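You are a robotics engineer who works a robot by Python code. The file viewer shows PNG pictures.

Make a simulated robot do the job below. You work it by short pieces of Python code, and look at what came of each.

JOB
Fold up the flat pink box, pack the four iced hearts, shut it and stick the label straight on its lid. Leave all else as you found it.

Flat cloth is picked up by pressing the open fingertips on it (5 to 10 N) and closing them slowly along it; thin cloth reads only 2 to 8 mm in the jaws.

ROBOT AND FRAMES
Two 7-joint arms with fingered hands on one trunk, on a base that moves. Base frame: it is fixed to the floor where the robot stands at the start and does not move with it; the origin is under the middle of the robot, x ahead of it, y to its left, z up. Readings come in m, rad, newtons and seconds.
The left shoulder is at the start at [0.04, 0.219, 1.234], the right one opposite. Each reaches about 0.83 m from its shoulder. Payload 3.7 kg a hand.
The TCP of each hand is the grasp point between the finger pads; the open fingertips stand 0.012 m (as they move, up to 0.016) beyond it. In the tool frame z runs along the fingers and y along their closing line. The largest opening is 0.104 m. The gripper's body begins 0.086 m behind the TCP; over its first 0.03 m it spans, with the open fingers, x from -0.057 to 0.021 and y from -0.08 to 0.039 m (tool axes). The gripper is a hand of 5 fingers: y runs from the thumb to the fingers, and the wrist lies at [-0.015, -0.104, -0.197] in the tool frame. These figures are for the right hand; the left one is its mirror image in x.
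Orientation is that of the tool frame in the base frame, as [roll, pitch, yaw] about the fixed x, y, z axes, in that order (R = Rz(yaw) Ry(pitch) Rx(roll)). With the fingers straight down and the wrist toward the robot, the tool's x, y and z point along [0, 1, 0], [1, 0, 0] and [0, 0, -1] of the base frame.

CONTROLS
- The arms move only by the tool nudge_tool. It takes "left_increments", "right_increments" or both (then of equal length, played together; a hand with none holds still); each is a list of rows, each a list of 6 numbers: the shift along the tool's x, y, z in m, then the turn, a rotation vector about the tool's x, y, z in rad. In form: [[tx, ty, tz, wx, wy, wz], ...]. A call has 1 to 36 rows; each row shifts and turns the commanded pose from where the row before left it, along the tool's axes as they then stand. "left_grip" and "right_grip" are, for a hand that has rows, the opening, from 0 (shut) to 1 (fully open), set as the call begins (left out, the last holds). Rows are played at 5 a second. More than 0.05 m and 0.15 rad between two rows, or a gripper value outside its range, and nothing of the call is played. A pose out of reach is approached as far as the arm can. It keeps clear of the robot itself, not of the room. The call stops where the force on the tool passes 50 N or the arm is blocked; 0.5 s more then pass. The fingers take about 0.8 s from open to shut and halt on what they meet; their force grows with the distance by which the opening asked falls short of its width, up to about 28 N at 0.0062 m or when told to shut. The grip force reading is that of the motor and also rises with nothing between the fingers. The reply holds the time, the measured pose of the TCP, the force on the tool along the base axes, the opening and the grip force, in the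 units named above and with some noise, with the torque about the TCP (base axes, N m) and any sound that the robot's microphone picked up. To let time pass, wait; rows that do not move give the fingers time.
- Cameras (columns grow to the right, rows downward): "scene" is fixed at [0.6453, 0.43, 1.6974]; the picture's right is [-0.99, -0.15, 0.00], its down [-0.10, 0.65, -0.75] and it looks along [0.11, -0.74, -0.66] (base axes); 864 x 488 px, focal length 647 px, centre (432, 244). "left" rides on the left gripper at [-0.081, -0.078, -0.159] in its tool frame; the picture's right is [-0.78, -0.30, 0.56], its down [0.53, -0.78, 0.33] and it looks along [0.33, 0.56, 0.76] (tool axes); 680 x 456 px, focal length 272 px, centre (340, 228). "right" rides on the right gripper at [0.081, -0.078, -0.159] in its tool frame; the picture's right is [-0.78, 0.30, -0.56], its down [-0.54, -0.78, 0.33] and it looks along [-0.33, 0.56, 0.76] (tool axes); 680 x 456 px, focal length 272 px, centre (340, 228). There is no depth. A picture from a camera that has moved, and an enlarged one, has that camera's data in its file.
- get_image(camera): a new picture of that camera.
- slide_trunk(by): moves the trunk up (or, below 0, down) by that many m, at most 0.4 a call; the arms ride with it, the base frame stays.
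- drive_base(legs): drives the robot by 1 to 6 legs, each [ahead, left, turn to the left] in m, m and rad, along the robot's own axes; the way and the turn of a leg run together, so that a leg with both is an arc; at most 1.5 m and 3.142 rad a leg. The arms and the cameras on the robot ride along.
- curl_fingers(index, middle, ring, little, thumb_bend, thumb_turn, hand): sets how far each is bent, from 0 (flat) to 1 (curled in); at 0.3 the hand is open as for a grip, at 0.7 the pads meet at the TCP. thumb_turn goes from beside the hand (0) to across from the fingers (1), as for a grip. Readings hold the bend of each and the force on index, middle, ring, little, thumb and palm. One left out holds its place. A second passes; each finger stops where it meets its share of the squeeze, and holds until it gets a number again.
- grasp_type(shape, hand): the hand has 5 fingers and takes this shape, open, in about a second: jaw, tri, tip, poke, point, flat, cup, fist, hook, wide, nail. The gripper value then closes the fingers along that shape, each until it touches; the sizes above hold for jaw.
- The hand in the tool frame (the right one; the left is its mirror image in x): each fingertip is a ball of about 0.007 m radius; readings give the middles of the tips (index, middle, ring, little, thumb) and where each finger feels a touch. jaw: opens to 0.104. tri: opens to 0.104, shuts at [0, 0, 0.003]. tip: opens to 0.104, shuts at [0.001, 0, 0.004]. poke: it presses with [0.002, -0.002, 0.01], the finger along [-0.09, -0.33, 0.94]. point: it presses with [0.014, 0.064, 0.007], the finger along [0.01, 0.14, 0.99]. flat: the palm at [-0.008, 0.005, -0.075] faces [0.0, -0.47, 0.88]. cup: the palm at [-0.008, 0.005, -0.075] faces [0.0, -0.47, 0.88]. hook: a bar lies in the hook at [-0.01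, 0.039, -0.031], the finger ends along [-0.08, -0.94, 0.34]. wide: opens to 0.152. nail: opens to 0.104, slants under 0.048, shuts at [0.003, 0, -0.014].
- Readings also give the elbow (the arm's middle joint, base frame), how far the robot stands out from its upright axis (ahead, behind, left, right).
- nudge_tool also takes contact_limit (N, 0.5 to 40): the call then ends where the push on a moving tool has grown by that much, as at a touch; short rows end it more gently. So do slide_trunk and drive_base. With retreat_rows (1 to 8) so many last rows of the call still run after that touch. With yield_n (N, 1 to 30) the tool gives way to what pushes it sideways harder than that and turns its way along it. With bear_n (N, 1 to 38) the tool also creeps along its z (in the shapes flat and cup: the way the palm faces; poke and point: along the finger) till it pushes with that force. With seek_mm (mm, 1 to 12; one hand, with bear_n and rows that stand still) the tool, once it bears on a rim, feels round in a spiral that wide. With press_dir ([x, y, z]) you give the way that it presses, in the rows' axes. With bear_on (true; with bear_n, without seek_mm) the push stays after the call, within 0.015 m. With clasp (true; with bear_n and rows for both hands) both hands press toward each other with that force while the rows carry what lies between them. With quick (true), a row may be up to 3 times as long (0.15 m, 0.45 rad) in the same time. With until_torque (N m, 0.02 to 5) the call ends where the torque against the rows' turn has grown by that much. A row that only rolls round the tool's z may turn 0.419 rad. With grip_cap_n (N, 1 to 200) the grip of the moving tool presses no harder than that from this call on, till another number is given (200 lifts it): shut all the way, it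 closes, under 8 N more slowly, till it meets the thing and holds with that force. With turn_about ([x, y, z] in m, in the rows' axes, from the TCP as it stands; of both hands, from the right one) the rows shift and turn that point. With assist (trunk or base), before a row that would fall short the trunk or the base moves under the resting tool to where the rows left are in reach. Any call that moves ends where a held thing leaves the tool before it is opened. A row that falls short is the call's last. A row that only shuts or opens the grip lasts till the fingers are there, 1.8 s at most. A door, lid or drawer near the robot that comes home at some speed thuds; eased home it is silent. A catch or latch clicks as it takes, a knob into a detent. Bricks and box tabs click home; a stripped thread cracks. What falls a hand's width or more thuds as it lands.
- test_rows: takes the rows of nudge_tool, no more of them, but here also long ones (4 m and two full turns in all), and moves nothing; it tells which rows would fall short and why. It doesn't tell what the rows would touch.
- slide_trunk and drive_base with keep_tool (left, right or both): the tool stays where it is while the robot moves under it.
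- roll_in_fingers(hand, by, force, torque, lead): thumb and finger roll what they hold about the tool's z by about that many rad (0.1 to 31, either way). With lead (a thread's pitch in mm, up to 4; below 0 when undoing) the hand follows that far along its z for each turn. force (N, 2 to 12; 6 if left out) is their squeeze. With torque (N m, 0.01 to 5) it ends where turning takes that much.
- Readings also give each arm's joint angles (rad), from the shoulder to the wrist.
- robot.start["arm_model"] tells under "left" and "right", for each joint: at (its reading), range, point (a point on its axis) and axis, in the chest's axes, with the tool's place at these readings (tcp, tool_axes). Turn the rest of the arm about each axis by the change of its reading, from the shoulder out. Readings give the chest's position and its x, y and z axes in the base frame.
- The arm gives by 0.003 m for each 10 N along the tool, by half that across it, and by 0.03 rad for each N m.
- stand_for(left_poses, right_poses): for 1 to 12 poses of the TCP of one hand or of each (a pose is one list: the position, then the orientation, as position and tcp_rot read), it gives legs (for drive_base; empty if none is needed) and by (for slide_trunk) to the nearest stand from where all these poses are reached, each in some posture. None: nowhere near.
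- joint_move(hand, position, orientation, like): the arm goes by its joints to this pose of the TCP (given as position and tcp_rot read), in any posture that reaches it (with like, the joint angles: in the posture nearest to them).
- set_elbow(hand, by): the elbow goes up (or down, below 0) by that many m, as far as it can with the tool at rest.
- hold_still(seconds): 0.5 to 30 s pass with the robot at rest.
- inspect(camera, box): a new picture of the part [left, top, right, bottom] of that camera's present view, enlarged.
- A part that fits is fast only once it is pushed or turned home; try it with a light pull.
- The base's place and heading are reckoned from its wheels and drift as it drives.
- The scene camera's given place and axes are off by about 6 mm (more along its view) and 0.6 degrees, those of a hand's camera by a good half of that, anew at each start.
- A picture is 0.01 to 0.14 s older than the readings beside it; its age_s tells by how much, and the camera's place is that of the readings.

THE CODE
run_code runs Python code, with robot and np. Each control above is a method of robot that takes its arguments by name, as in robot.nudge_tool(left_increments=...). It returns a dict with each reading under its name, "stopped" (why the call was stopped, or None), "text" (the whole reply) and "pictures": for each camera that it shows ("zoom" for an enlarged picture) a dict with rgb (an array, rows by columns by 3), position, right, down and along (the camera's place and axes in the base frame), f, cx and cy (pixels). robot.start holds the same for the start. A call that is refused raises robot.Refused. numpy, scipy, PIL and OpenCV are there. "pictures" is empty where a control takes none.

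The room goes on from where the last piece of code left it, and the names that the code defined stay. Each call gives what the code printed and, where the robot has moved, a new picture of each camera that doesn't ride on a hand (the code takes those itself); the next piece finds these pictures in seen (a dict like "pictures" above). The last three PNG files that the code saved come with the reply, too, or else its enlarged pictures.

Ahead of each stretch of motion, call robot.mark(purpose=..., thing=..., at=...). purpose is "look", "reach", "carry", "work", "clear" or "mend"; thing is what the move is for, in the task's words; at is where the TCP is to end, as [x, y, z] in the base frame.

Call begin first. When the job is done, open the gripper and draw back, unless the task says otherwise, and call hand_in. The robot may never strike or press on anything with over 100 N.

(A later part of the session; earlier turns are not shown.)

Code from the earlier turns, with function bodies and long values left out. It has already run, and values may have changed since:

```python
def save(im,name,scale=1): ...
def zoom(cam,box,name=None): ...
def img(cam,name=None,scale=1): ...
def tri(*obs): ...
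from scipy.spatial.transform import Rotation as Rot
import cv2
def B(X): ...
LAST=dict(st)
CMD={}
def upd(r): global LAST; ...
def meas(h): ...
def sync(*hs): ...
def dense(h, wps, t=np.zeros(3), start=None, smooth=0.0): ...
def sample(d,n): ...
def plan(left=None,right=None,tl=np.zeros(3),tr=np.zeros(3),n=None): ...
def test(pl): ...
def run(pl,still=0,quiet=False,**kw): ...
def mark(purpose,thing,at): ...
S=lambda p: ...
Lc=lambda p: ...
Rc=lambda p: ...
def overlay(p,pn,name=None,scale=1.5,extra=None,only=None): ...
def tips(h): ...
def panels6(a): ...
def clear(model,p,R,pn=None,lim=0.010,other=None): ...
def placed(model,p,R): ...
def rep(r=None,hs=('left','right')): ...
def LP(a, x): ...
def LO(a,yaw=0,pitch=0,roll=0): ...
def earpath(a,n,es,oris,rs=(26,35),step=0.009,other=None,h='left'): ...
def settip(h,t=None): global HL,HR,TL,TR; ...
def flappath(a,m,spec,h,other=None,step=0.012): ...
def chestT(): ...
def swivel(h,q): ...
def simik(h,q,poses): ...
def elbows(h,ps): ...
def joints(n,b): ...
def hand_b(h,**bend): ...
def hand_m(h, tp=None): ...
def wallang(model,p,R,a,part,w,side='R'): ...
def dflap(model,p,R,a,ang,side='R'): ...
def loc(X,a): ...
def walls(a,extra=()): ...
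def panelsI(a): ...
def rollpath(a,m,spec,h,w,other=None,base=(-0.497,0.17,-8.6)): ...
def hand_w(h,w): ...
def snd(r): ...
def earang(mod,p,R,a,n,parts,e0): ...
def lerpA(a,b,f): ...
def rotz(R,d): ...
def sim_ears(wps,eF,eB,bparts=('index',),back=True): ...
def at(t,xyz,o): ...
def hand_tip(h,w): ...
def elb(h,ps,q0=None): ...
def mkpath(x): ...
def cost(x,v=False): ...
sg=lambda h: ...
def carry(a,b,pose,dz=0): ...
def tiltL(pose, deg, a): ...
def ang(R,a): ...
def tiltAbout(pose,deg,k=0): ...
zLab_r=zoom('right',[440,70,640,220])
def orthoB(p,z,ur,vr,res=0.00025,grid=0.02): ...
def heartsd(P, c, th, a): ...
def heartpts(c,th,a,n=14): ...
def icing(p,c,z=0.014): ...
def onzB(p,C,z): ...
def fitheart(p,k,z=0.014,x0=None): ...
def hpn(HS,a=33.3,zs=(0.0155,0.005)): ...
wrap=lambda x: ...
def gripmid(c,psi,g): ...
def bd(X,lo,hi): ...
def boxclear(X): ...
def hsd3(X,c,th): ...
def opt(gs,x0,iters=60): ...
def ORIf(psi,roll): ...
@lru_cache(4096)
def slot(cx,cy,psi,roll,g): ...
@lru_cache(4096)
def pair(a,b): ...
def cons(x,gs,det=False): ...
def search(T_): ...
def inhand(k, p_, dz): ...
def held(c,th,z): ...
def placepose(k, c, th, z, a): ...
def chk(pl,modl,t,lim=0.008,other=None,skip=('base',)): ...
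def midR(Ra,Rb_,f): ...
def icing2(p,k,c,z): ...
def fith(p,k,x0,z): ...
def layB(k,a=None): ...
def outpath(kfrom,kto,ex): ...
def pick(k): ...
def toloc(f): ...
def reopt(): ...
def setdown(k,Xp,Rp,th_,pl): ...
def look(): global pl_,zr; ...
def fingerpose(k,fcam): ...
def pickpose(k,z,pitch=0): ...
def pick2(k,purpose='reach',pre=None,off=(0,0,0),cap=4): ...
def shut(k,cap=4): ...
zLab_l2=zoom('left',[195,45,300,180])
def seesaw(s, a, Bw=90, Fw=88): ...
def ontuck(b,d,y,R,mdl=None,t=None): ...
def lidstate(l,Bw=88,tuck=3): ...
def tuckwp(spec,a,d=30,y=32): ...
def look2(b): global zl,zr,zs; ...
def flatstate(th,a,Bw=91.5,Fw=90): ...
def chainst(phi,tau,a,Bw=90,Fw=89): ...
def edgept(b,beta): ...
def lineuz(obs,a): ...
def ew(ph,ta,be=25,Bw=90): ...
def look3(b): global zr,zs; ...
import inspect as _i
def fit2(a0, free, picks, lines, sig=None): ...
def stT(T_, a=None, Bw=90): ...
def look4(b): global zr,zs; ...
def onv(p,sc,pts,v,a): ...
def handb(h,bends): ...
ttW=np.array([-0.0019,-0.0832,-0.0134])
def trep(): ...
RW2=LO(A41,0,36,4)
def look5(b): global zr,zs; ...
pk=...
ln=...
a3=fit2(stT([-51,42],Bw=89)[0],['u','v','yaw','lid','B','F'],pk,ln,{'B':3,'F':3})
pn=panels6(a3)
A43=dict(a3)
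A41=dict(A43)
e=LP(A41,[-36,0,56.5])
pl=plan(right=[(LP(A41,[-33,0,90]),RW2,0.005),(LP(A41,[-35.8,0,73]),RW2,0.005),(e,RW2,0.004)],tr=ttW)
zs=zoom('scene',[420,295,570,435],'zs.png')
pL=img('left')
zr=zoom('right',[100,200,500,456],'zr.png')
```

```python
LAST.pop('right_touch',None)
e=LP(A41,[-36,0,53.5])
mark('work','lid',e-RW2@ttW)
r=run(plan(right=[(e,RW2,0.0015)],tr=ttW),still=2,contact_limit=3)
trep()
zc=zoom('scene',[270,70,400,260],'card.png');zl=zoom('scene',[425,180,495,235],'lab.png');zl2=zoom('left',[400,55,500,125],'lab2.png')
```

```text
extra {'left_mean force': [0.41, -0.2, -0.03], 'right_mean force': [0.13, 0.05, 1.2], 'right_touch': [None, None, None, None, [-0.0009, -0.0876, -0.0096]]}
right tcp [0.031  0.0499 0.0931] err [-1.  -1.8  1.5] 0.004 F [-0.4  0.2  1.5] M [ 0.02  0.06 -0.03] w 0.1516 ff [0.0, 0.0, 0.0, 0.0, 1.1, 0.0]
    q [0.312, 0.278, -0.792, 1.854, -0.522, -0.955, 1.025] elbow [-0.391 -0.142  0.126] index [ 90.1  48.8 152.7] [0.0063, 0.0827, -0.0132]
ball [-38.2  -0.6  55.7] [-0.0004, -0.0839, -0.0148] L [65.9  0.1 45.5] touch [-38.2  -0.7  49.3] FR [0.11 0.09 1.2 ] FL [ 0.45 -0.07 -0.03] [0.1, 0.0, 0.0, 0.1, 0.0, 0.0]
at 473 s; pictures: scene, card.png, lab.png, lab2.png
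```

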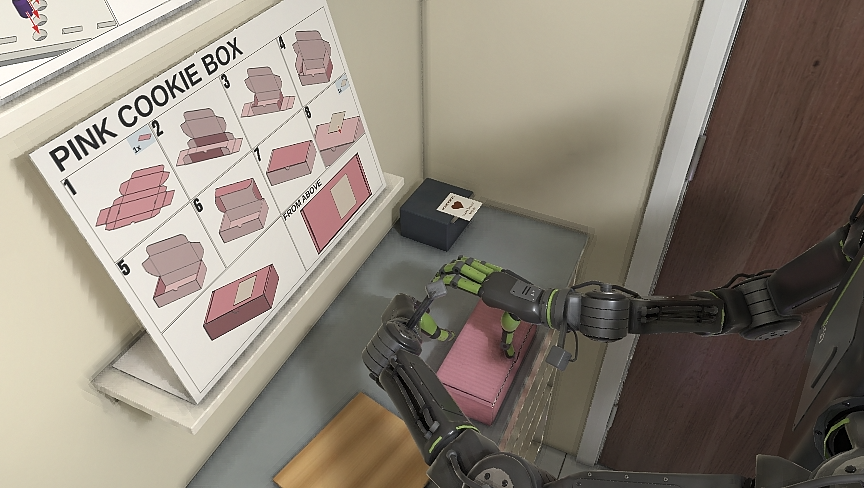

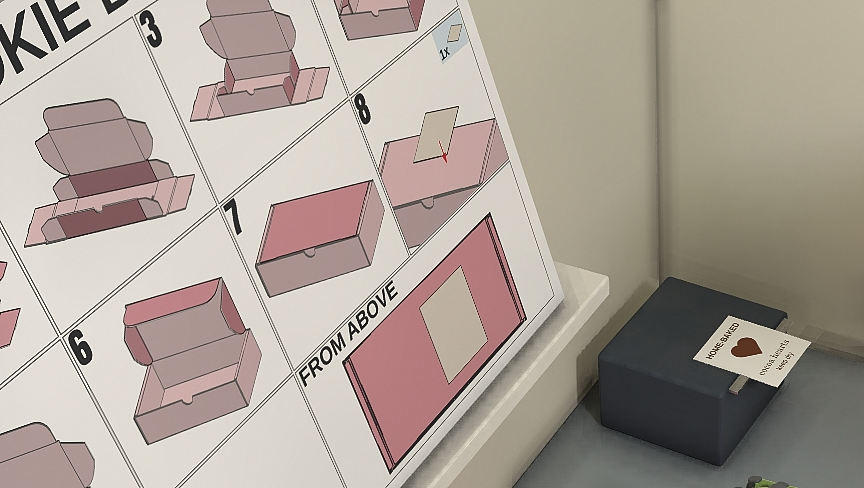

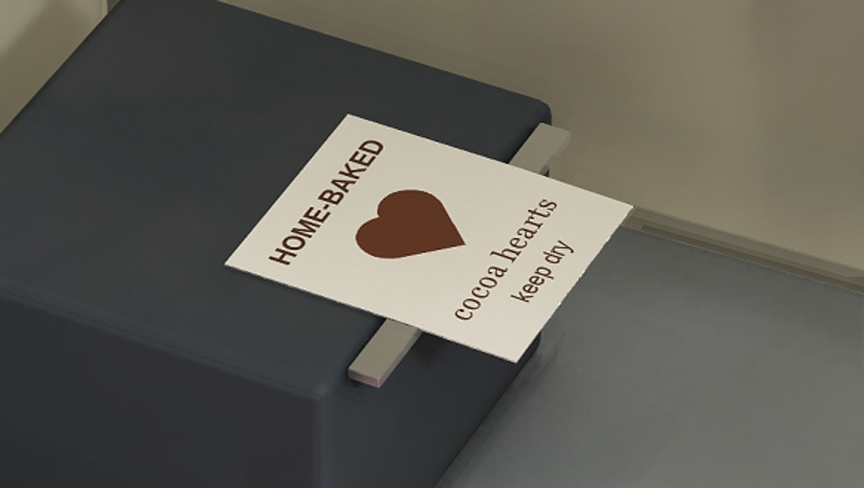

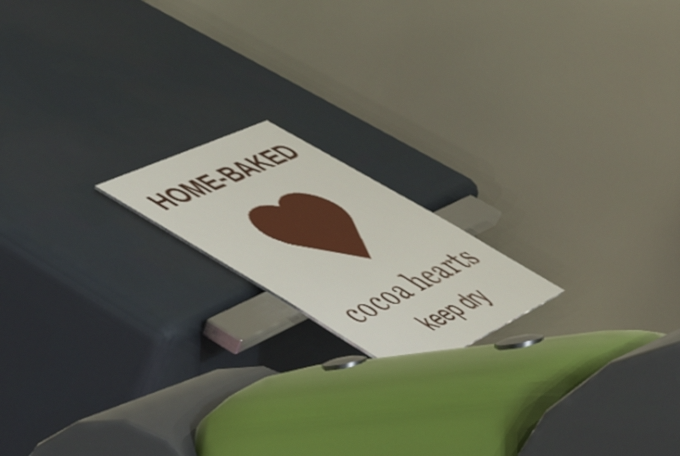

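```python
sc_=[(225,264),(349,114),(633,207),(516,362)];lc_=[(95,186),(267,121),(564,291)]
Q=[]
for s1,l1 in zip(sc_,lc_):
    X,res=tri((S(zl),*s1),(Lc(zl2),*l1));Q.append(B(X));print(np.round(B(X)*1000,1),np.round(res*1000,1))
for s1,l1 in [((349,369),(207,322)),((379,378),(238,343)),((543,124),(475,196)),((571,132),(502,213))]:
    X,res=tri((S(zl),*s1),(Lc(zl2),*l1));print('bar',np.round(B(X)*1000,1),np.round(res*1000,1))
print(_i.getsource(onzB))
for zz in (0.072,0.075,0.078):
    Cn=np.array([onzB(S(zl),*x,zz) for x in sc_]);print(zz,np.round(Cn[:,:2]*1000,1).tolist(),np.round(np.linalg.norm(Cn-np.roll(Cn,1,0),axis=1)*1000,1))
# card: label on the lid, from above
zc2=zoom('scene',[290,145,385,265],'card.png')
for nm in ('zLab_s','zLab_r','zLab_l','zLab_l2'):
    p=globals()[nm];print(nm,np.round(B(p['position']),3))
save(zLab_l2['rgb'],'e.png');save(zLab_r['rgb'],'e2.png')
```

```text
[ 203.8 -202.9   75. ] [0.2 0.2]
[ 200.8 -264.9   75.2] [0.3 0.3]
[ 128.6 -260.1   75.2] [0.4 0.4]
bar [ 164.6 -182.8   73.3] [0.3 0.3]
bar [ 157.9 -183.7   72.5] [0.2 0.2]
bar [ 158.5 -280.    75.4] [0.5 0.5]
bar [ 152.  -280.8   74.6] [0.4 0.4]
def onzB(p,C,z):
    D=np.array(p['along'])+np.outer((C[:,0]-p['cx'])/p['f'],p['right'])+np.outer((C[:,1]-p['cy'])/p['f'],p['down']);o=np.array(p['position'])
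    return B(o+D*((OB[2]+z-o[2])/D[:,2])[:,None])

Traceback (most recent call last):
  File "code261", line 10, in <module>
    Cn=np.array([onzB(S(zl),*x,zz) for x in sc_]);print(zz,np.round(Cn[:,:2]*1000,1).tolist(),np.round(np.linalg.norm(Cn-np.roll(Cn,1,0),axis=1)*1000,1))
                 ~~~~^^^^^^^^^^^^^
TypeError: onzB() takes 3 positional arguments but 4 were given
at 473 s; pictures: none, as the robot has not moved
```

```python
for zz in (0.073,0.075,0.077):
    Cn=onzB(S(zl),np.array(sc_,float),zz);print(zz,np.round(Cn[:,:2]*1000,1).tolist(),np.round(np.linalg.norm(Cn-np.roll(Cn,1,0),axis=1)*1000,1))
zc2=zoom('scene',[290,145,385,265],'card.png')
for nm in ('zLab_s','zLab_r','zLab_l','zLab_l2'):
    p=globals()[nm];print(nm,np.round(B(p['position']),3))
save(zLab_l2['rgb'],'e.png');save(zLab_r['rgb'],'e2.png')
```

```text
0.073 [[205.1, -205.1], [202.3, -267.6], [129.9, -262.9], [132.9, -200.8]] [72.3 62.5 72.5 62.1]
0.075 [[204.0, -202.8], [201.2, -265.2], [129.1, -260.5], [132.0, -198.6]] [72.2 62.4 72.3 62. ]
0.077 [[203.0, -200.6], [200.2, -262.7], [128.2, -258.1], [131.1, -196.3]] [72.  62.2 72.1 61.8]
zLab_s [-0.21   0.71   0.876]
zLab_r [-0.063 -0.142  0.254]
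zLab_l [-0.13   0.052  0.174]
zLab_l2 [-0.155  0.04   0.114]
at 473 s; pictures: card.png, e.png, e2.png
```

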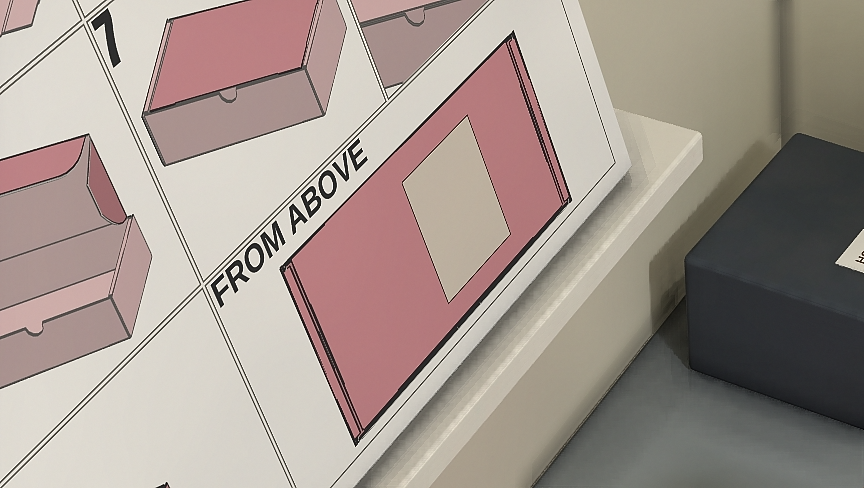

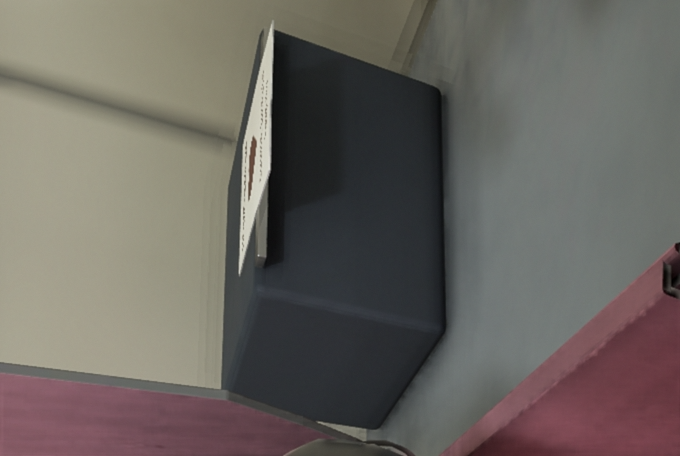

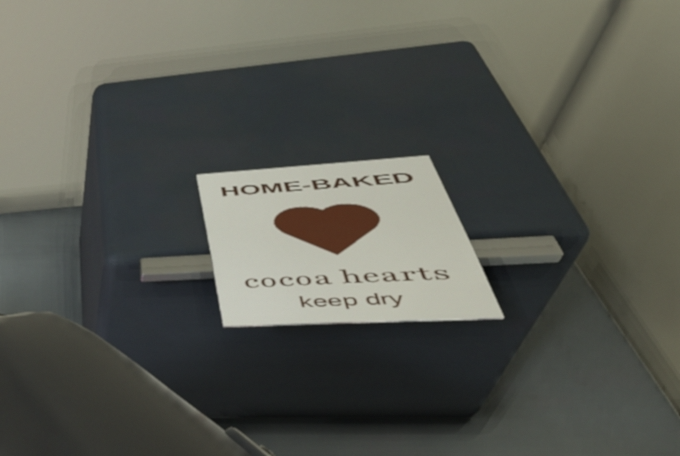

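```python
src=np.float32([(281,267),(514,32),(572,200),(356,445)]);dst=np.float32([(-106.3,52),(106.3,52),(106.3,-52),(-106.3,-52)])
Hm=cv2.getPerspectiveTransform(src,dst)
Lb=cv2.perspectiveTransform(np.float32([[(403,183),(468,115),(511,233),(448,304)]]),Hm)[0];print(np.round(Lb,1),Lb.mean(0))
Hs=np.array([[4,0,520],[0,-4,300],[0,0,1.]])@Hm
save(cv2.warpPerspective(zc2['rgb'],Hs,(1040,600),flags=cv2.INTER_CUBIC),'card.png')
zc3=zoom('scene',[195,255,290,345],'card3.png');zc4=zoom('scene',[305,65,375,175],'card4.png')
```

```text
[[-11.1  35.7]
 [ 50.8  36.2]
 [ 50.9 -35.8]
 [-12.1 -36.2]] [19.6286 -0.0134]
at 473 s; pictures: card.png, card3.png, card4.png
```

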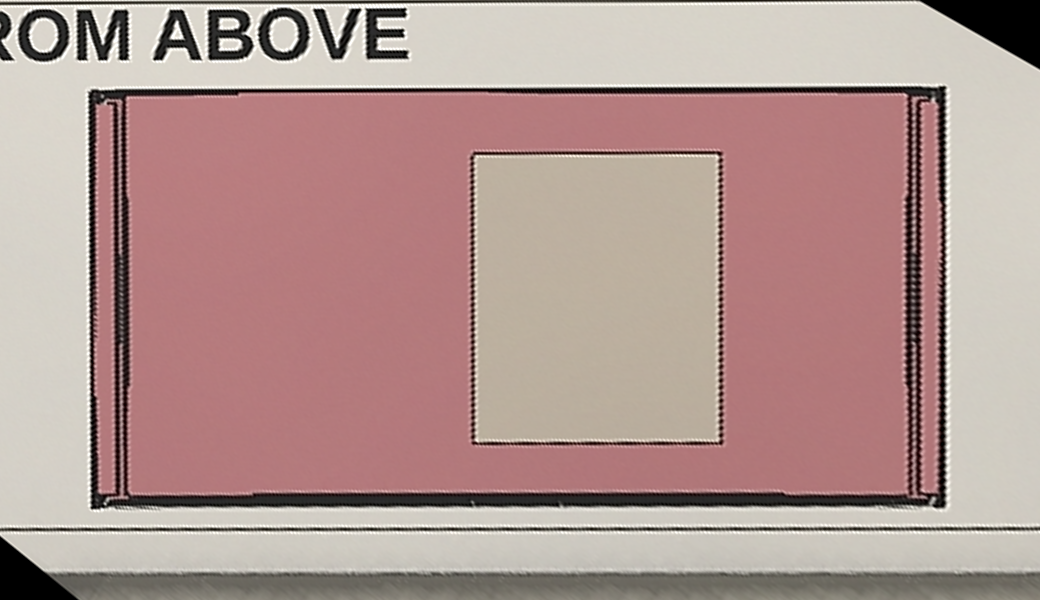

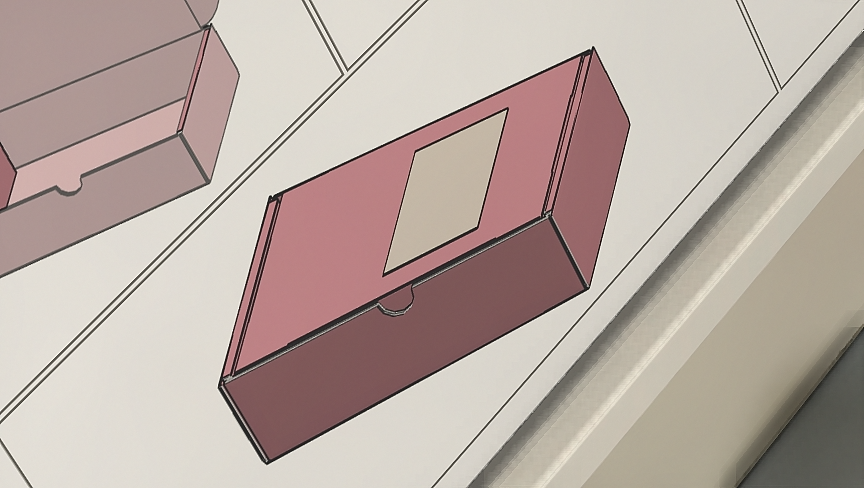

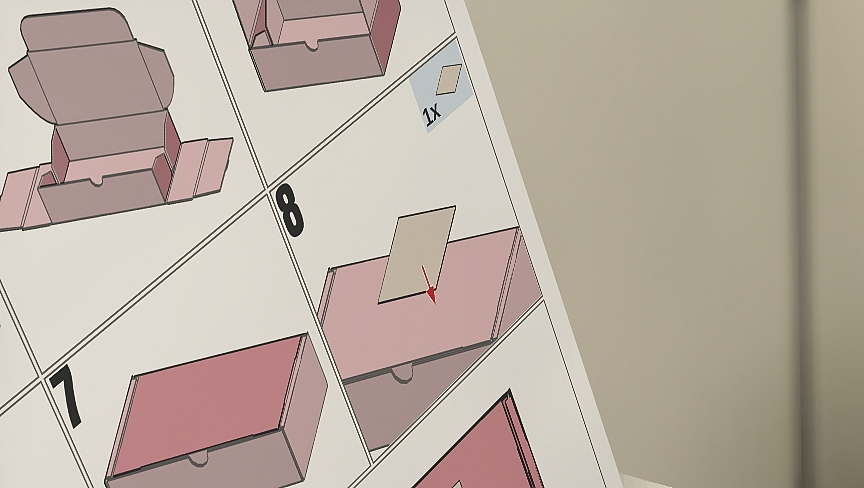

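```python
HEARTS={}
Cn=onzB(S(zl),np.array(sc_,float),0.075);LABC=Cn.mean(0);LABY=-3.1
AL={'u':LABC[0]*1000,'v':LABC[1]*1000,'yaw':LABY}
def tri_model(w):
    b=0.7-0.4*w/0.104;return handb('right',[b,b,0.95,0.96,b])[0]
m26=tri_model(0.026);m0=tri_model(0)
sync('right');p0,R0_=meas('right')
def along(h,wps,t=np.zeros(3),start=None,n=24):
    d=dense(h,wps,t,start=start);return sample(d,n)
for yawo,pit in ((0,60),(-12,60),(0,55)):
    Rp=LO(AL,yawo,pit,0);pp=LP(AL,[-36+12,0,75])-Rp@np.array([0,0,0.0035])
    pre=LP(AL,[-36+12-45,0,80])
    wps=[(p0+[0,0,0.03],R0_),(np.array([0.05,-0.10,0.135]),midR(R0_,Rp,0.5)),(pre,Rp),(pp,Rp)]
    ps=along('right',wps,start=(p0,R0_));qs,E,Wr=elb('right',ps)
    print(yawo,pit,'q',np.round(qs[::6],2).tolist());print('  E',np.round(E[::6],3).tolist(),'W',np.round(Wr[-1],3),'maxdq',np.round(np.abs(np.diff(qs,axis=0)).max(0),2))
    print('  ',clear(m26,pp,Rp,None,0.03))
    Rq=LO(A41,yawo,65,0);pq=LP(A41,[-20,-20,77])
    ps2=along('right',[(pp+[0.005,0,0.045],Rp),(np.array([0.05,-0.15,0.125]),Rp),(pq+[0,0,0.02],Rq),(pq,Rq)],start=(pp,Rp));q2,E2,W2=elb('right',ps2,qs[-1])
    print('  place q',np.round(q2[-1],2),np.round(E2[-1],3),'minEv',E2[:,1].min().round(3),'maxdq',np.round(np.abs(np.diff(q2,axis=0)).max(0),2))
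```

```text
0 60 q [[0.32, 0.28, -0.79, 1.85, -0.51, -0.95, 1.03], [0.32, 0.44, -0.7, 1.93, -0.45, -0.86, 1.03], [0.24, 0.59, -0.54, 1.85, -0.53, -0.57, 1.18], [0.17, 0.36, -0.15, 1.51, -0.94, -0.02, 1.33], [0.42, 0.13, 0.23, 1.02, -0.98, 0.42, 1.0]]
  E [[-0.391, -0.142, 0.126], [-0.401, -0.188, 0.141], [-0.432, -0.229, 0.157], [-0.434, -0.171, 0.125], [-0.349, -0.118, 0.136]] W [-0.084 -0.233  0.085] maxdq [0.06 0.08 0.12 0.09 0.08 0.13 0.08]
   thumb-label:6 middle-label:8 index-label:8 index-disp:15 middle-disp:15 ring-label:22 thumb-disp:26 wrist-table:29
  place q [-0.28 -0.37 -0.01  1.72 -0.84  0.39  0.48] [-0.534  0.071  0.125] minEv -0.15 maxdq [0.05 0.08 0.06 0.08 0.12 0.06 0.14]
-12 60 q [[0.32, 0.28, -0.79, 1.85, -0.51, -0.95, 1.03], [0.31, 0.4, -0.7, 1.93, -0.49, -0.91, 1.03], [0.24, 0.53, -0.56, 1.86, -0.62, -0.71, 1.19], [0.19, 0.39, -0.3, 1.54, -1.16, -0.35, 1.58], [0.43, 0.38, -0.41, 1.1, -1.86, -0.41, 2.37]]
  E [[-0.391, -0.142, 0.126], [-0.399, -0.179, 0.137], [-0.426, -0.212, 0.147], [-0.43, -0.177, 0.128], [-0.365, -0.182, 0.152]] W [-0.08  -0.186  0.085] maxdq [0.06 0.05 0.07 0.08 0.24 0.07 0.24]
   thumb-label:6 middle-label:8 index-label:8 index-disp:14 middle-disp:17 thumb-disp:25 ring-label:26 wrist-table:29
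  place q [-0.13  0.04 -0.57  1.66 -1.99 -0.69  1.9 ] [-0.513 -0.051  0.098] minEv -0.182 maxdq [0.06 0.05 0.09 0.08 0.1  0.07 0.16]
0 55 q [[0.32, 0.28, -0.79, 1.85, -0.51, -0.95, 1.03], [0.33, 0.44, -0.7, 1.93, -0.42, -0.88, 1.01], [0.27, 0.61, -0.57, 1.87, -0.43, -0.62, 1.12], [0.22, 0.51, -0.32, 1.55, -0.7, -0.18, 1.26], [0.4, 0.27, -0.02, 1.1, -0.86, 0.22, 1.12]]
  E [[-0.391, -0.142, 0.126], [-0.398, -0.189, 0.142], [-0.426, -0.236, 0.163], [-0.431, -0.211, 0.146], [-0.363, -0.156, 0.142]] W [-0.082 -0.233  0.105] maxdq [0.06 0.05 0.08 0.08 0.05 0.1  0.04]
   thumb-label:6 middle-label:7 index-label:7 index-disp:13 middle-disp:13 ring-label:23 thumb-disp:27
  place q [-0.28 -0.37 -0.01  1.72 -0.84  0.39  0.48] [-0.534  0.071  0.125] minEv -0.21 maxdq [0.05 0.15 0.08 0.08 0.16 0.13 0.17]
at 473 s; pictures: none, as the robot has not moved
```

```python
def Ry_t(d): return Rot.from_euler('y',d,degrees=True).as_matrix()
for psi in (-15,15):
    Rp=LO(AL,0,60,0)@Ry_t(psi);print(psi,ang(Rp,AL))
Rp=LO(AL,0,60,0)@Ry_t(-15)
p0,R0_=CMD['right']
R1=midR(R0_,Rp,0.25);p1=p0+[0.002,-0.035,0.045]
mark('clear','lid',p1)
r=run(plan(right=[(p0+[0,-0.002,0.018],R0_,0.012),(p1,R1,0.022)]))
r=upd(robot.grasp_type(shape='tri',hand='right'));print(LAST['right_fingertips'],LAST['right_bend'],LAST['right_gripper_width'])
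zs=zoom('scene',[420,295,570,435],'zs.png');zl_=zoom('left',[330,220,620,420],'zl.png');pR=img('right');save(pR['rgb'],'r.png')
```

```text
-15 [-13.1  60.9  -7.4]
15 [13.1 60.9  7.4]
right tcp [0.0333 0.0165 0.1384] err [0.3 1.5 0.3] 0.004 F [-0.7  0.5  0.1] M [ 0.01 -0.01  0.01] w 0.1516 ff [0.0, 0.0, 0.0, 0.2, 0.1, 0.1]
    q [0.323, 0.335, -0.763, 1.953, -0.578, -1.0, 1.005] elbow [-0.391 -0.16   0.129] index [ 86.4  16.3 203.4] [0.0063, 0.0827, -0.0132]
[[0.0086, 0.0576, 0.0034], [-0.0093, 0.0602, 0.0034], [-0.0268, -0.0061, -0.0496], [-0.0367, -0.0094, -0.0555], [0.0014, -0.0614, 0.001]] [0.31, 0.29, 0.92, 0.92, 0.35, 0.98] 0.0962
at 475 s; pictures: scene, zs.png, zl.png, r.png
```

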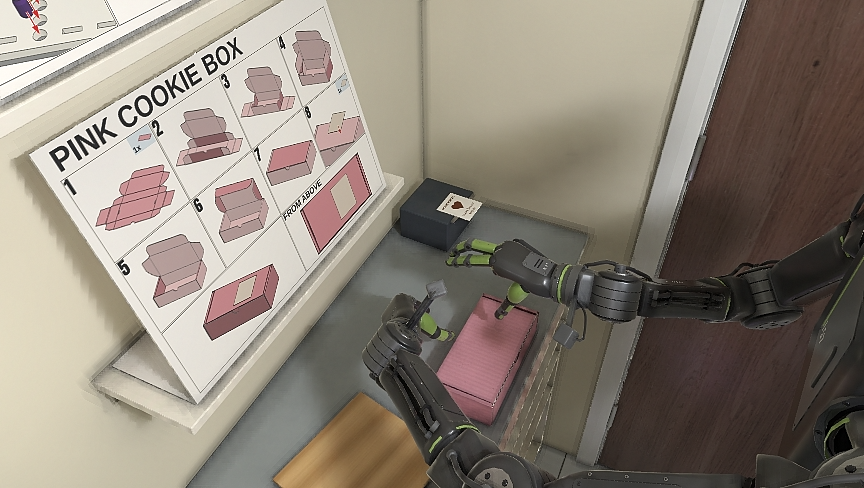

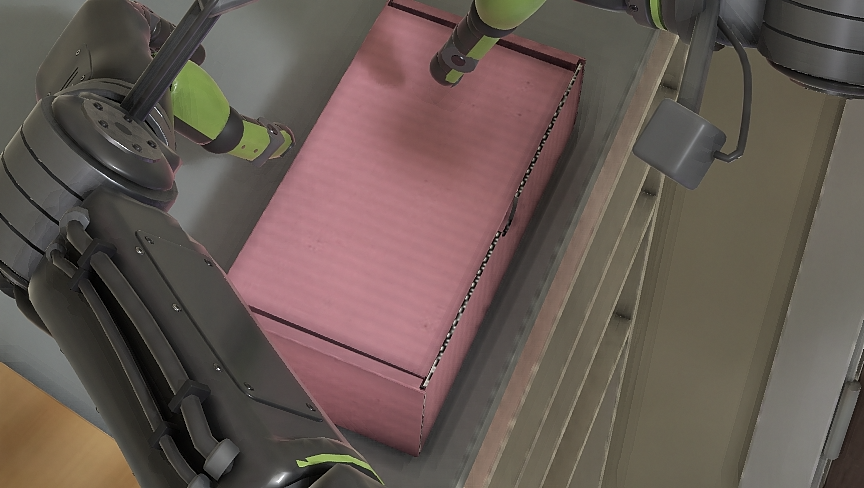

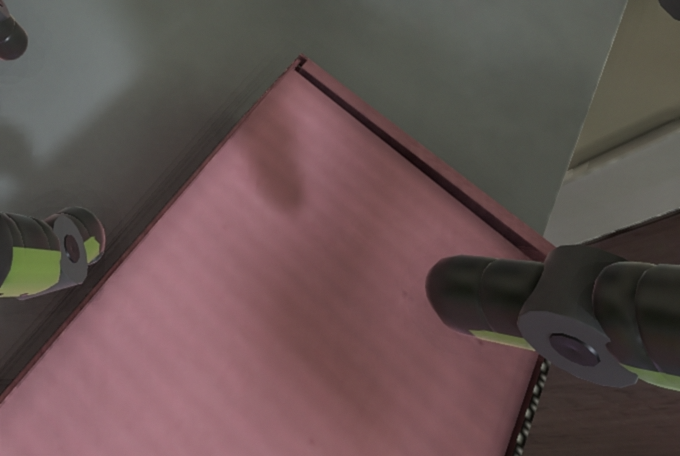

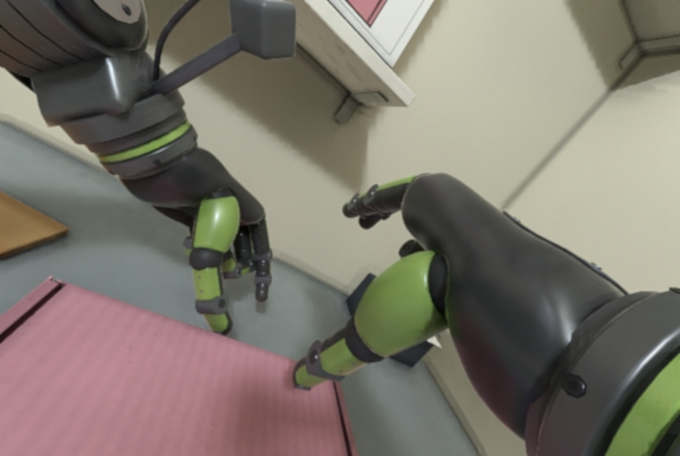

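```python
ACL=dict(A41);ACL.update(lid=91,tuck=90,dL=90,dR=90);pnC=panelsI(ACL)
tP=np.array([0,0,0.0035])
gp=LP(AL,[-36+12,0,75]);pre=LP(AL,[-36-22,0,77])
p0,R0_=CMD['right']
wps=[(np.array([0.055,-0.10,0.135]),midR(R0_,Rp,0.55),0.035),(np.array([0.075,-0.195,0.10]),midR(R0_,Rp,0.92),0.032),(pre,Rp,0.02)]
pl=plan(right=wps,tr=tP);ps=pl['right']
qs,E,Wr=elb('right',ps);pL_,RL_=meas('left');oth=placed(hand_m('left'),pL_,RL_)
for i,(p,R) in enumerate(ps):
    w=max(0.026,0.104-0.026*i)
    print(i,np.round(p*1000),np.round(qs[i],2),np.round(E[i]*1000),np.round(Wr[i]*1000),clear(tri_model(w),p,R,pnC,0.025,oth))
test(plan(right=wps+[(gp,Rp,0.01)],tr=tP))
```

```text
0 [ 33.  15. 138.] [ 0.33  0.34 -0.76  1.95 -0.57 -0.99  1.01] [-392. -160.  132.] [-177.   22.  215.] 
1 [ 38. -17. 138.] [ 0.31  0.4  -0.72  1.93 -0.62 -0.92  1.05] [-401. -176.  135.] [-175.   -3.  204.] 
2 [ 44. -48. 138.] [ 0.28  0.44 -0.68  1.91 -0.68 -0.86  1.11] [-410. -190.  139.] [-172.  -27.  194.] 
3 [ 49. -80. 137.] [ 0.26  0.48 -0.64  1.87 -0.75 -0.79  1.18] [-418. -200.  142.] [-168.  -52.  183.] 
4 [  54. -110.  133.] [ 0.24  0.51 -0.59  1.82 -0.84 -0.72  1.27] [-425. -207.  144.] [-164.  -77.  170.] 
5 [  60. -137.  123.] [ 0.22  0.51 -0.55  1.74 -0.96 -0.64  1.38] [-431. -208.  144.] [-159.  -99.  152.] 
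6 [  66. -164.  113.] [ 0.21  0.51 -0.49  1.66 -1.11 -0.56  1.51] [-434. -207.  143.] [-153. -122.  135.] 
7 [  71. -191.  103.] [ 0.21  0.5  -0.45  1.56 -1.3  -0.51  1.7 ] [-433. -205.  142.] [-147. -145.  117.] 
8 [  82. -204.   95.] [ 0.24  0.49 -0.45  1.47 -1.42 -0.49  1.83] [-423. -204.  143.] [-136. -158.  106.] 
9 [  94. -216.   87.] [ 0.29  0.48 -0.47  1.37 -1.53 -0.49  1.96] [-411. -204.  147.] [-124. -168.   96.] 
10 [ 106. -228.   79.] [ 0.34  0.48 -0.51  1.27 -1.63 -0.5   2.09] [-397. -206.  152.] [-112. -179.   85.] index-label:12 middle-label:16
rows 13 TEST: every row is in reach
right fingertips at the last pose, as now bent (base frame): [[0.742, -0.574, 0.946], [0.733, -0.589, 0.948], [0.655, -0.562, 0.919], [0.643, -0.568, 0.924], [0.681, -0.56, 0.845]]
at 475 s; pictures: scene
```

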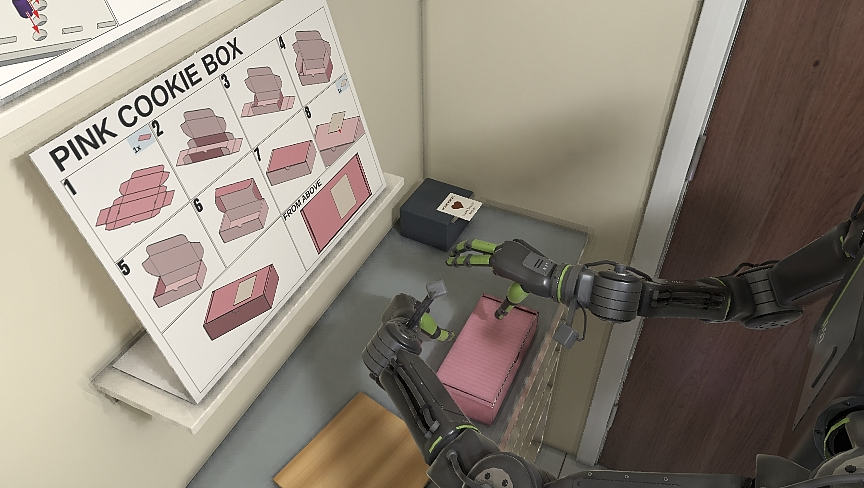

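```python
mark('reach','label',gp-Rp@tP)
r=run(pl,still=1,right_grip=0.25,grip_cap_n=4)
print(LAST['right_fingertips'],LAST['right_bend'],[loc(x,AL) for x in tips('right')[[0,1,4]]])
Cn3=np.array([LP(AL,[36*a,31*b,75]) for a,b in((1,1),(1,-1),(-1,-1),(-1,1))])
zs=zoom('scene',[420,170,530,260]);zr=zoom('right',[220,170,460,340]);zl_=zoom('left',[380,50,560,170])
ex=tips('right')[[0,1,4]]
overlay(S(zs),{'l':Cn3},'zs.png',1.2,extra=ex);overlay(Rc(zr),{'l':Cn3},'zr.png',1.5,extra=ex);overlay(Lc(zl_),{'l':Cn3},'zl.png',1.5,extra=ex);
```

```text
right tcp [ 0.1063 -0.2255  0.0769] err [ 0.5  2.1 -1.8] 0.005 F [0.9 0.1 0.1] M [ 0.01 -0.01  0.02] w 0.0255 ff [0.0, 0.1, 0.1, 0.0, 0.0, 0.0]
    q [0.344, 0.497, -0.531, 1.286, -1.588, -0.52, 2.072] elbow [-0.397 -0.213  0.152] index [ 122.2 -218.4   91.4] [0.0093, 0.0203, 0.0038]
[[0.0093, 0.0203, 0.0038], [-0.0094, 0.0201, 0.0045], [-0.0253, -0.007, -0.0559], [-0.0364, -0.0083, -0.0626], [-0.0007, -0.0207, 0.0026]] [0.6, 0.6, 0.95, 0.96, 0.6, 1.0] [array([-45.1,  11. ,  91.4]), array([-48.8,  -7.3,  93.3]), array([-68.9,   1.8,  57.8])]
at 478 s; pictures: scene, zs.png, zr.png, zl.png
```

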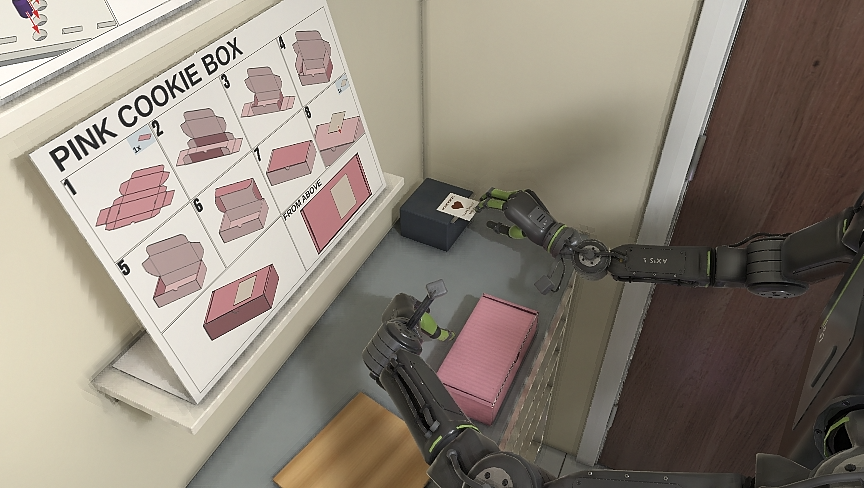

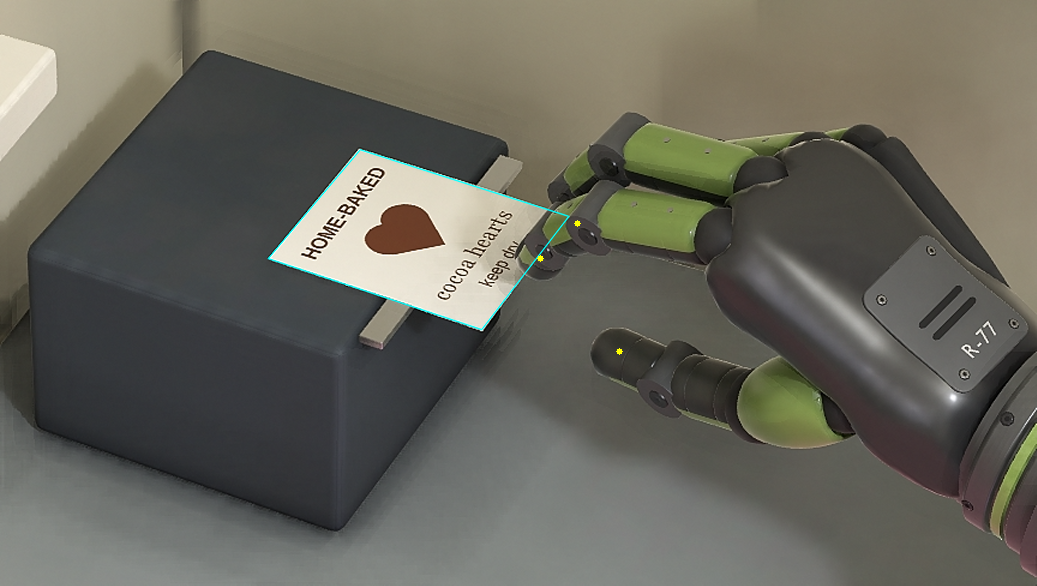

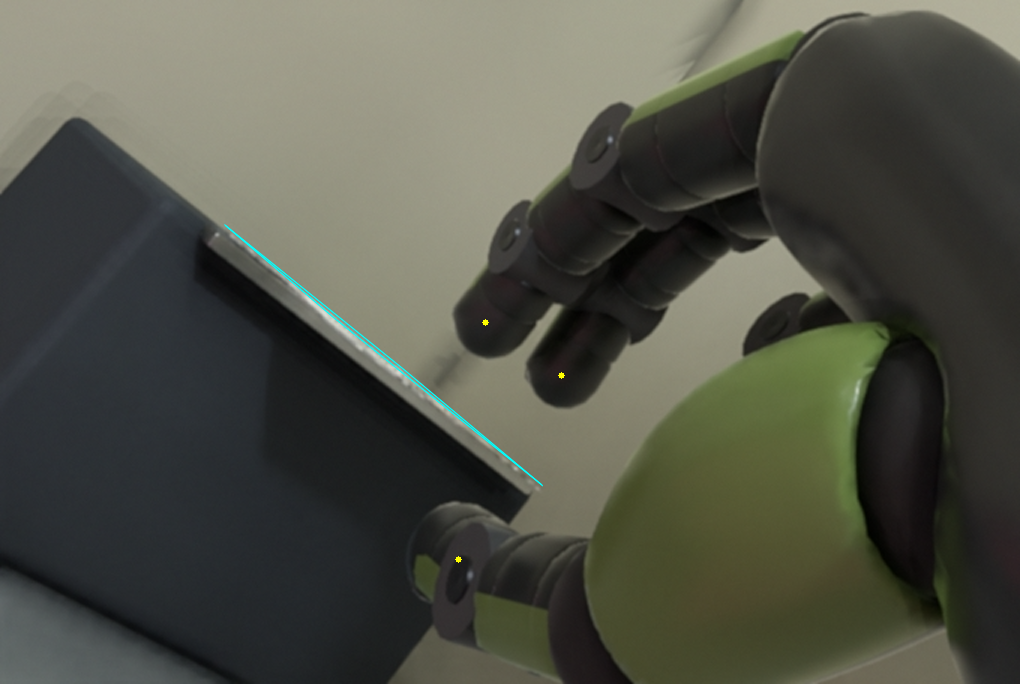

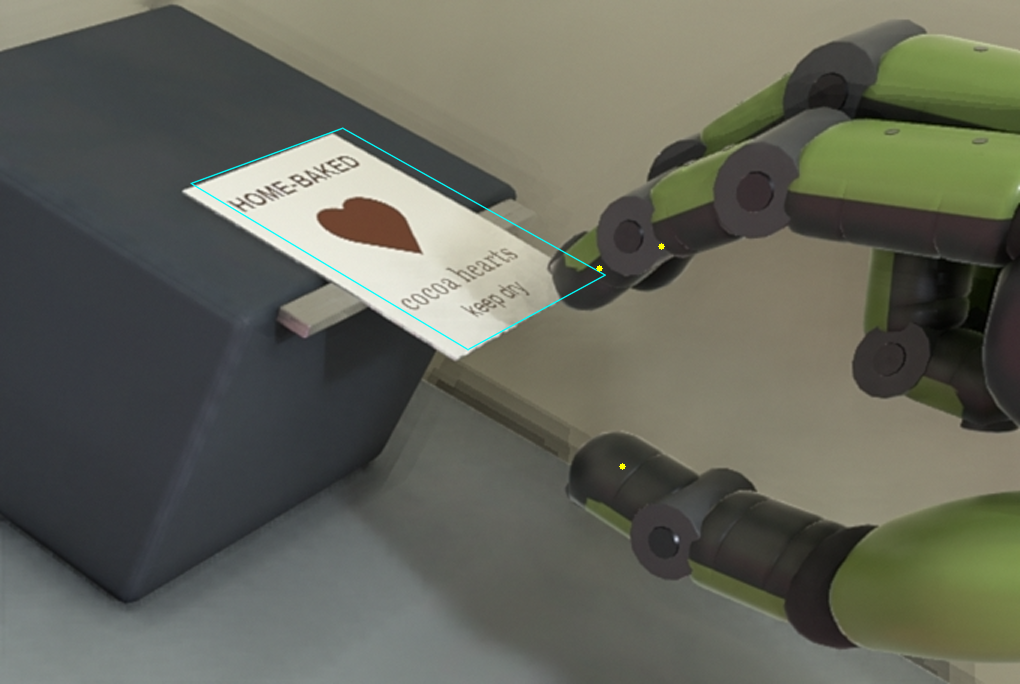

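```python
gp=LP(AL,[-24,-0.5,74.8])
LAST.pop('right_touch',None)
r=run(plan(right=[(gp,Rp,0.011)],tr=tP),still=1)
print([loc(x,AL) for x in tips('right')[[0,1,4]]])
r=upd(robot.nudge_tool(right_increments=[[0.]*6],right_grip=0.0,grip_cap_n=5));rep(r,('right',))
p,R=meas('right');print(LAST['right_fingertips'],[loc(x,AL) for x in tips('right')[[0,1,4]]],[None if t is None else loc(p+R@np.array(t),AL) for t in LAST.get('right_touch',[])],LAST['right_grasp_force'])
def lookL(C3):
    global zs,zr,zl_
    zs=zoom('scene',[420,170,530,260]);zr=zoom('right',[200,170,440,340]);zl_=zoom('left',[380,50,560,170])
    ex=tips('right')[[0,1,4]]
    overlay(S(zs),{'l':C3},'zs.png',1.2,extra=ex);overlay(Rc(zr),{'l':C3},'zr.png',1.5,extra=ex);overlay(Lc(zl_),{'l':C3},'zl.png',1.5,extra=ex)
lookL(Cn3)
```

```text
right tcp [ 0.1397 -0.2273  0.0758] err [-0.   2.6 -0.7] 0.006 F [-0.   0.5  0.7] M [0.   0.02 0.  ] w 0.0255 ff [0.0, 0.0, 0.0, 0.0, 0.0, 0.0]
    q [0.466, 0.452, -0.588, 1.117, -1.663, -0.517, 2.18] elbow [-0.363 -0.201  0.162] index [ 155.5 -220.2   90.3] [0.0093, 0.0203, 0.0038]
[array([-11.7,  10.9,  90.3]), array([-15.3,  -7.4,  92.1]), array([-35.4,   1.7,  56.7])]
right tcp [ 0.1412 -0.2283  0.0764] err [ 1.4  1.6 -0.1] 0.004 F [ 0.5 -0.9  2.9] M [-0.03 -0.01  0.02] w 0.0019 ff [2.2, 3.3, 0.0, 0.0, 1.6, 0.1]
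    q [0.469, 0.452, -0.588, 1.114, -1.665, -0.518, 2.182] elbow [-0.363 -0.201  0.162] index [ 150.8 -220.3   79.4] [0.0099, 0.0072, 0.004]
[[0.0099, 0.0072, 0.004], [-0.0085, 0.0062, 0.0039], [-0.0253, -0.0074, -0.0568], [-0.0358, -0.0082, -0.0633], [0.0003, -0.0074, 0.0017]] [array([-16.4,  10.6,  79.4]), array([-21.1,  -7.1,  80.9]), array([-27.8,   2. ,  69.1])] [array([-16.9,   8.7,  75.9]), array([-19.4,  -7.1,  75.5]), None, None, array([-27.2,   1.6,  75.9])] 4.9
at 481 s; pictures: scene, zs.png, zr.png, zl.png
```

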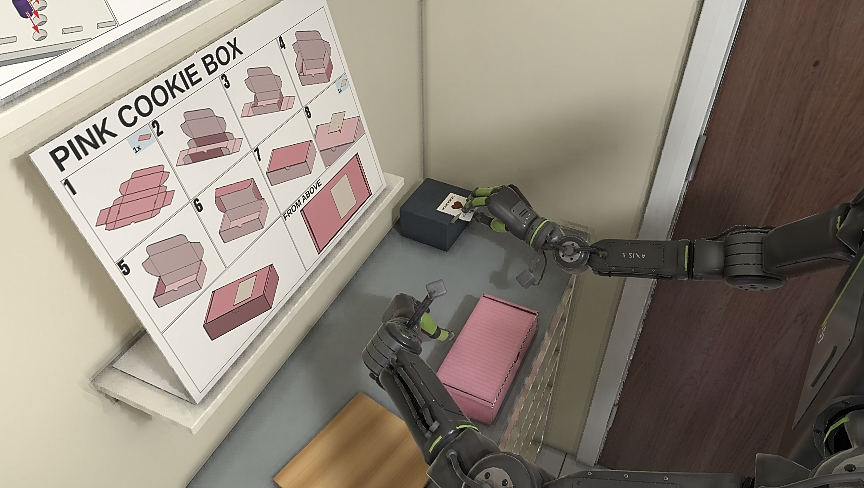

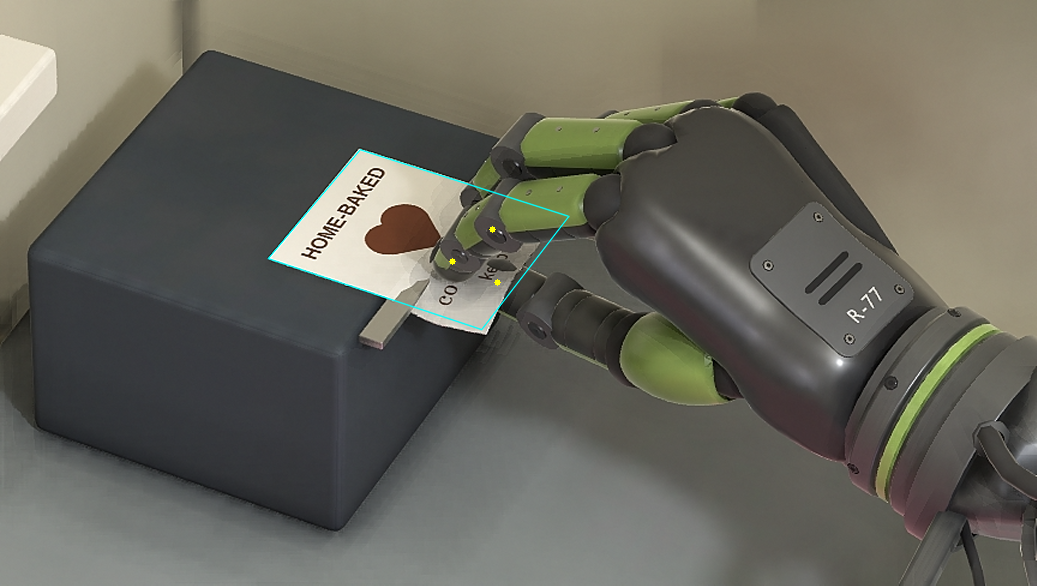

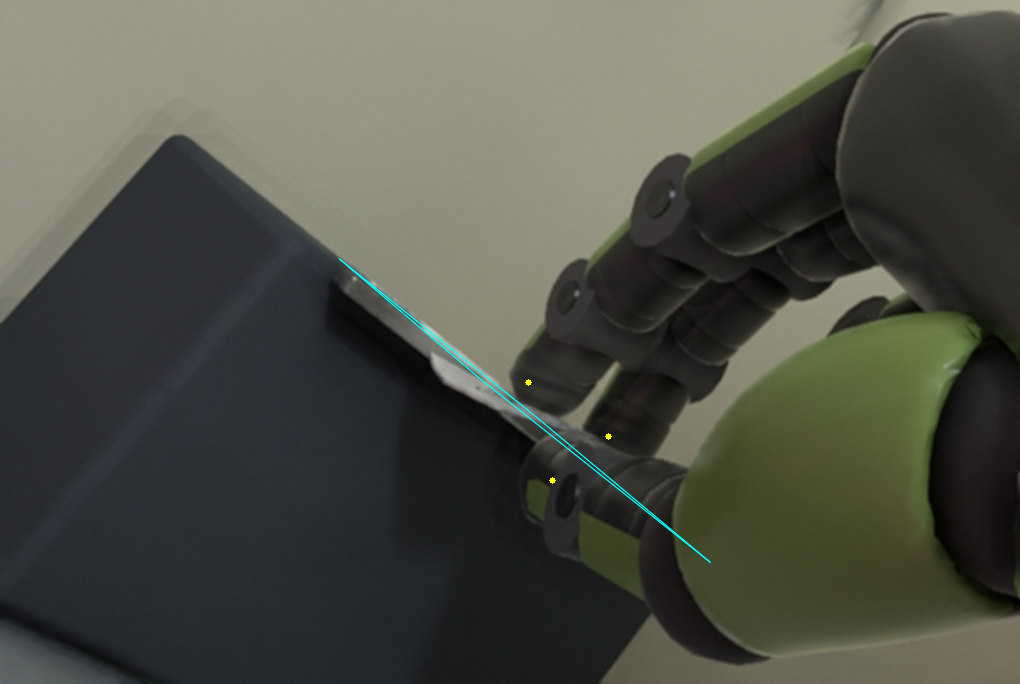

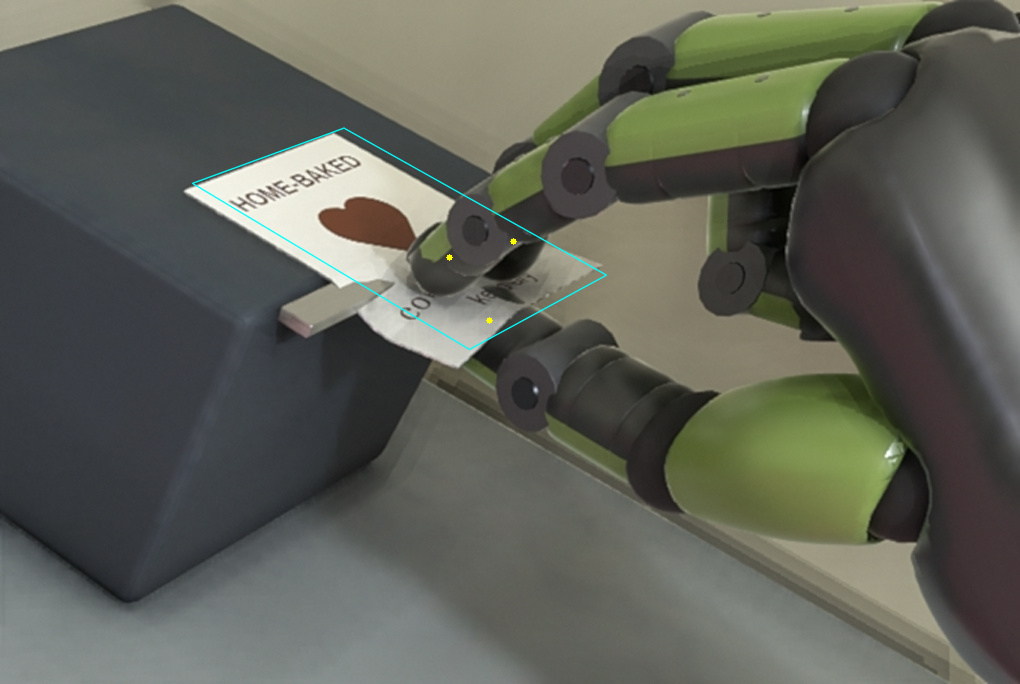

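```python
z1=zoom('left',[425,80,505,135],'z1.png');z2=zoom('scene',[445,195,490,230],'z2.png');z3=zoom('right',[300,240,380,300],'z3.png')
```

```text
at 481 s; pictures: z1.png, z2.png, z3.png
```

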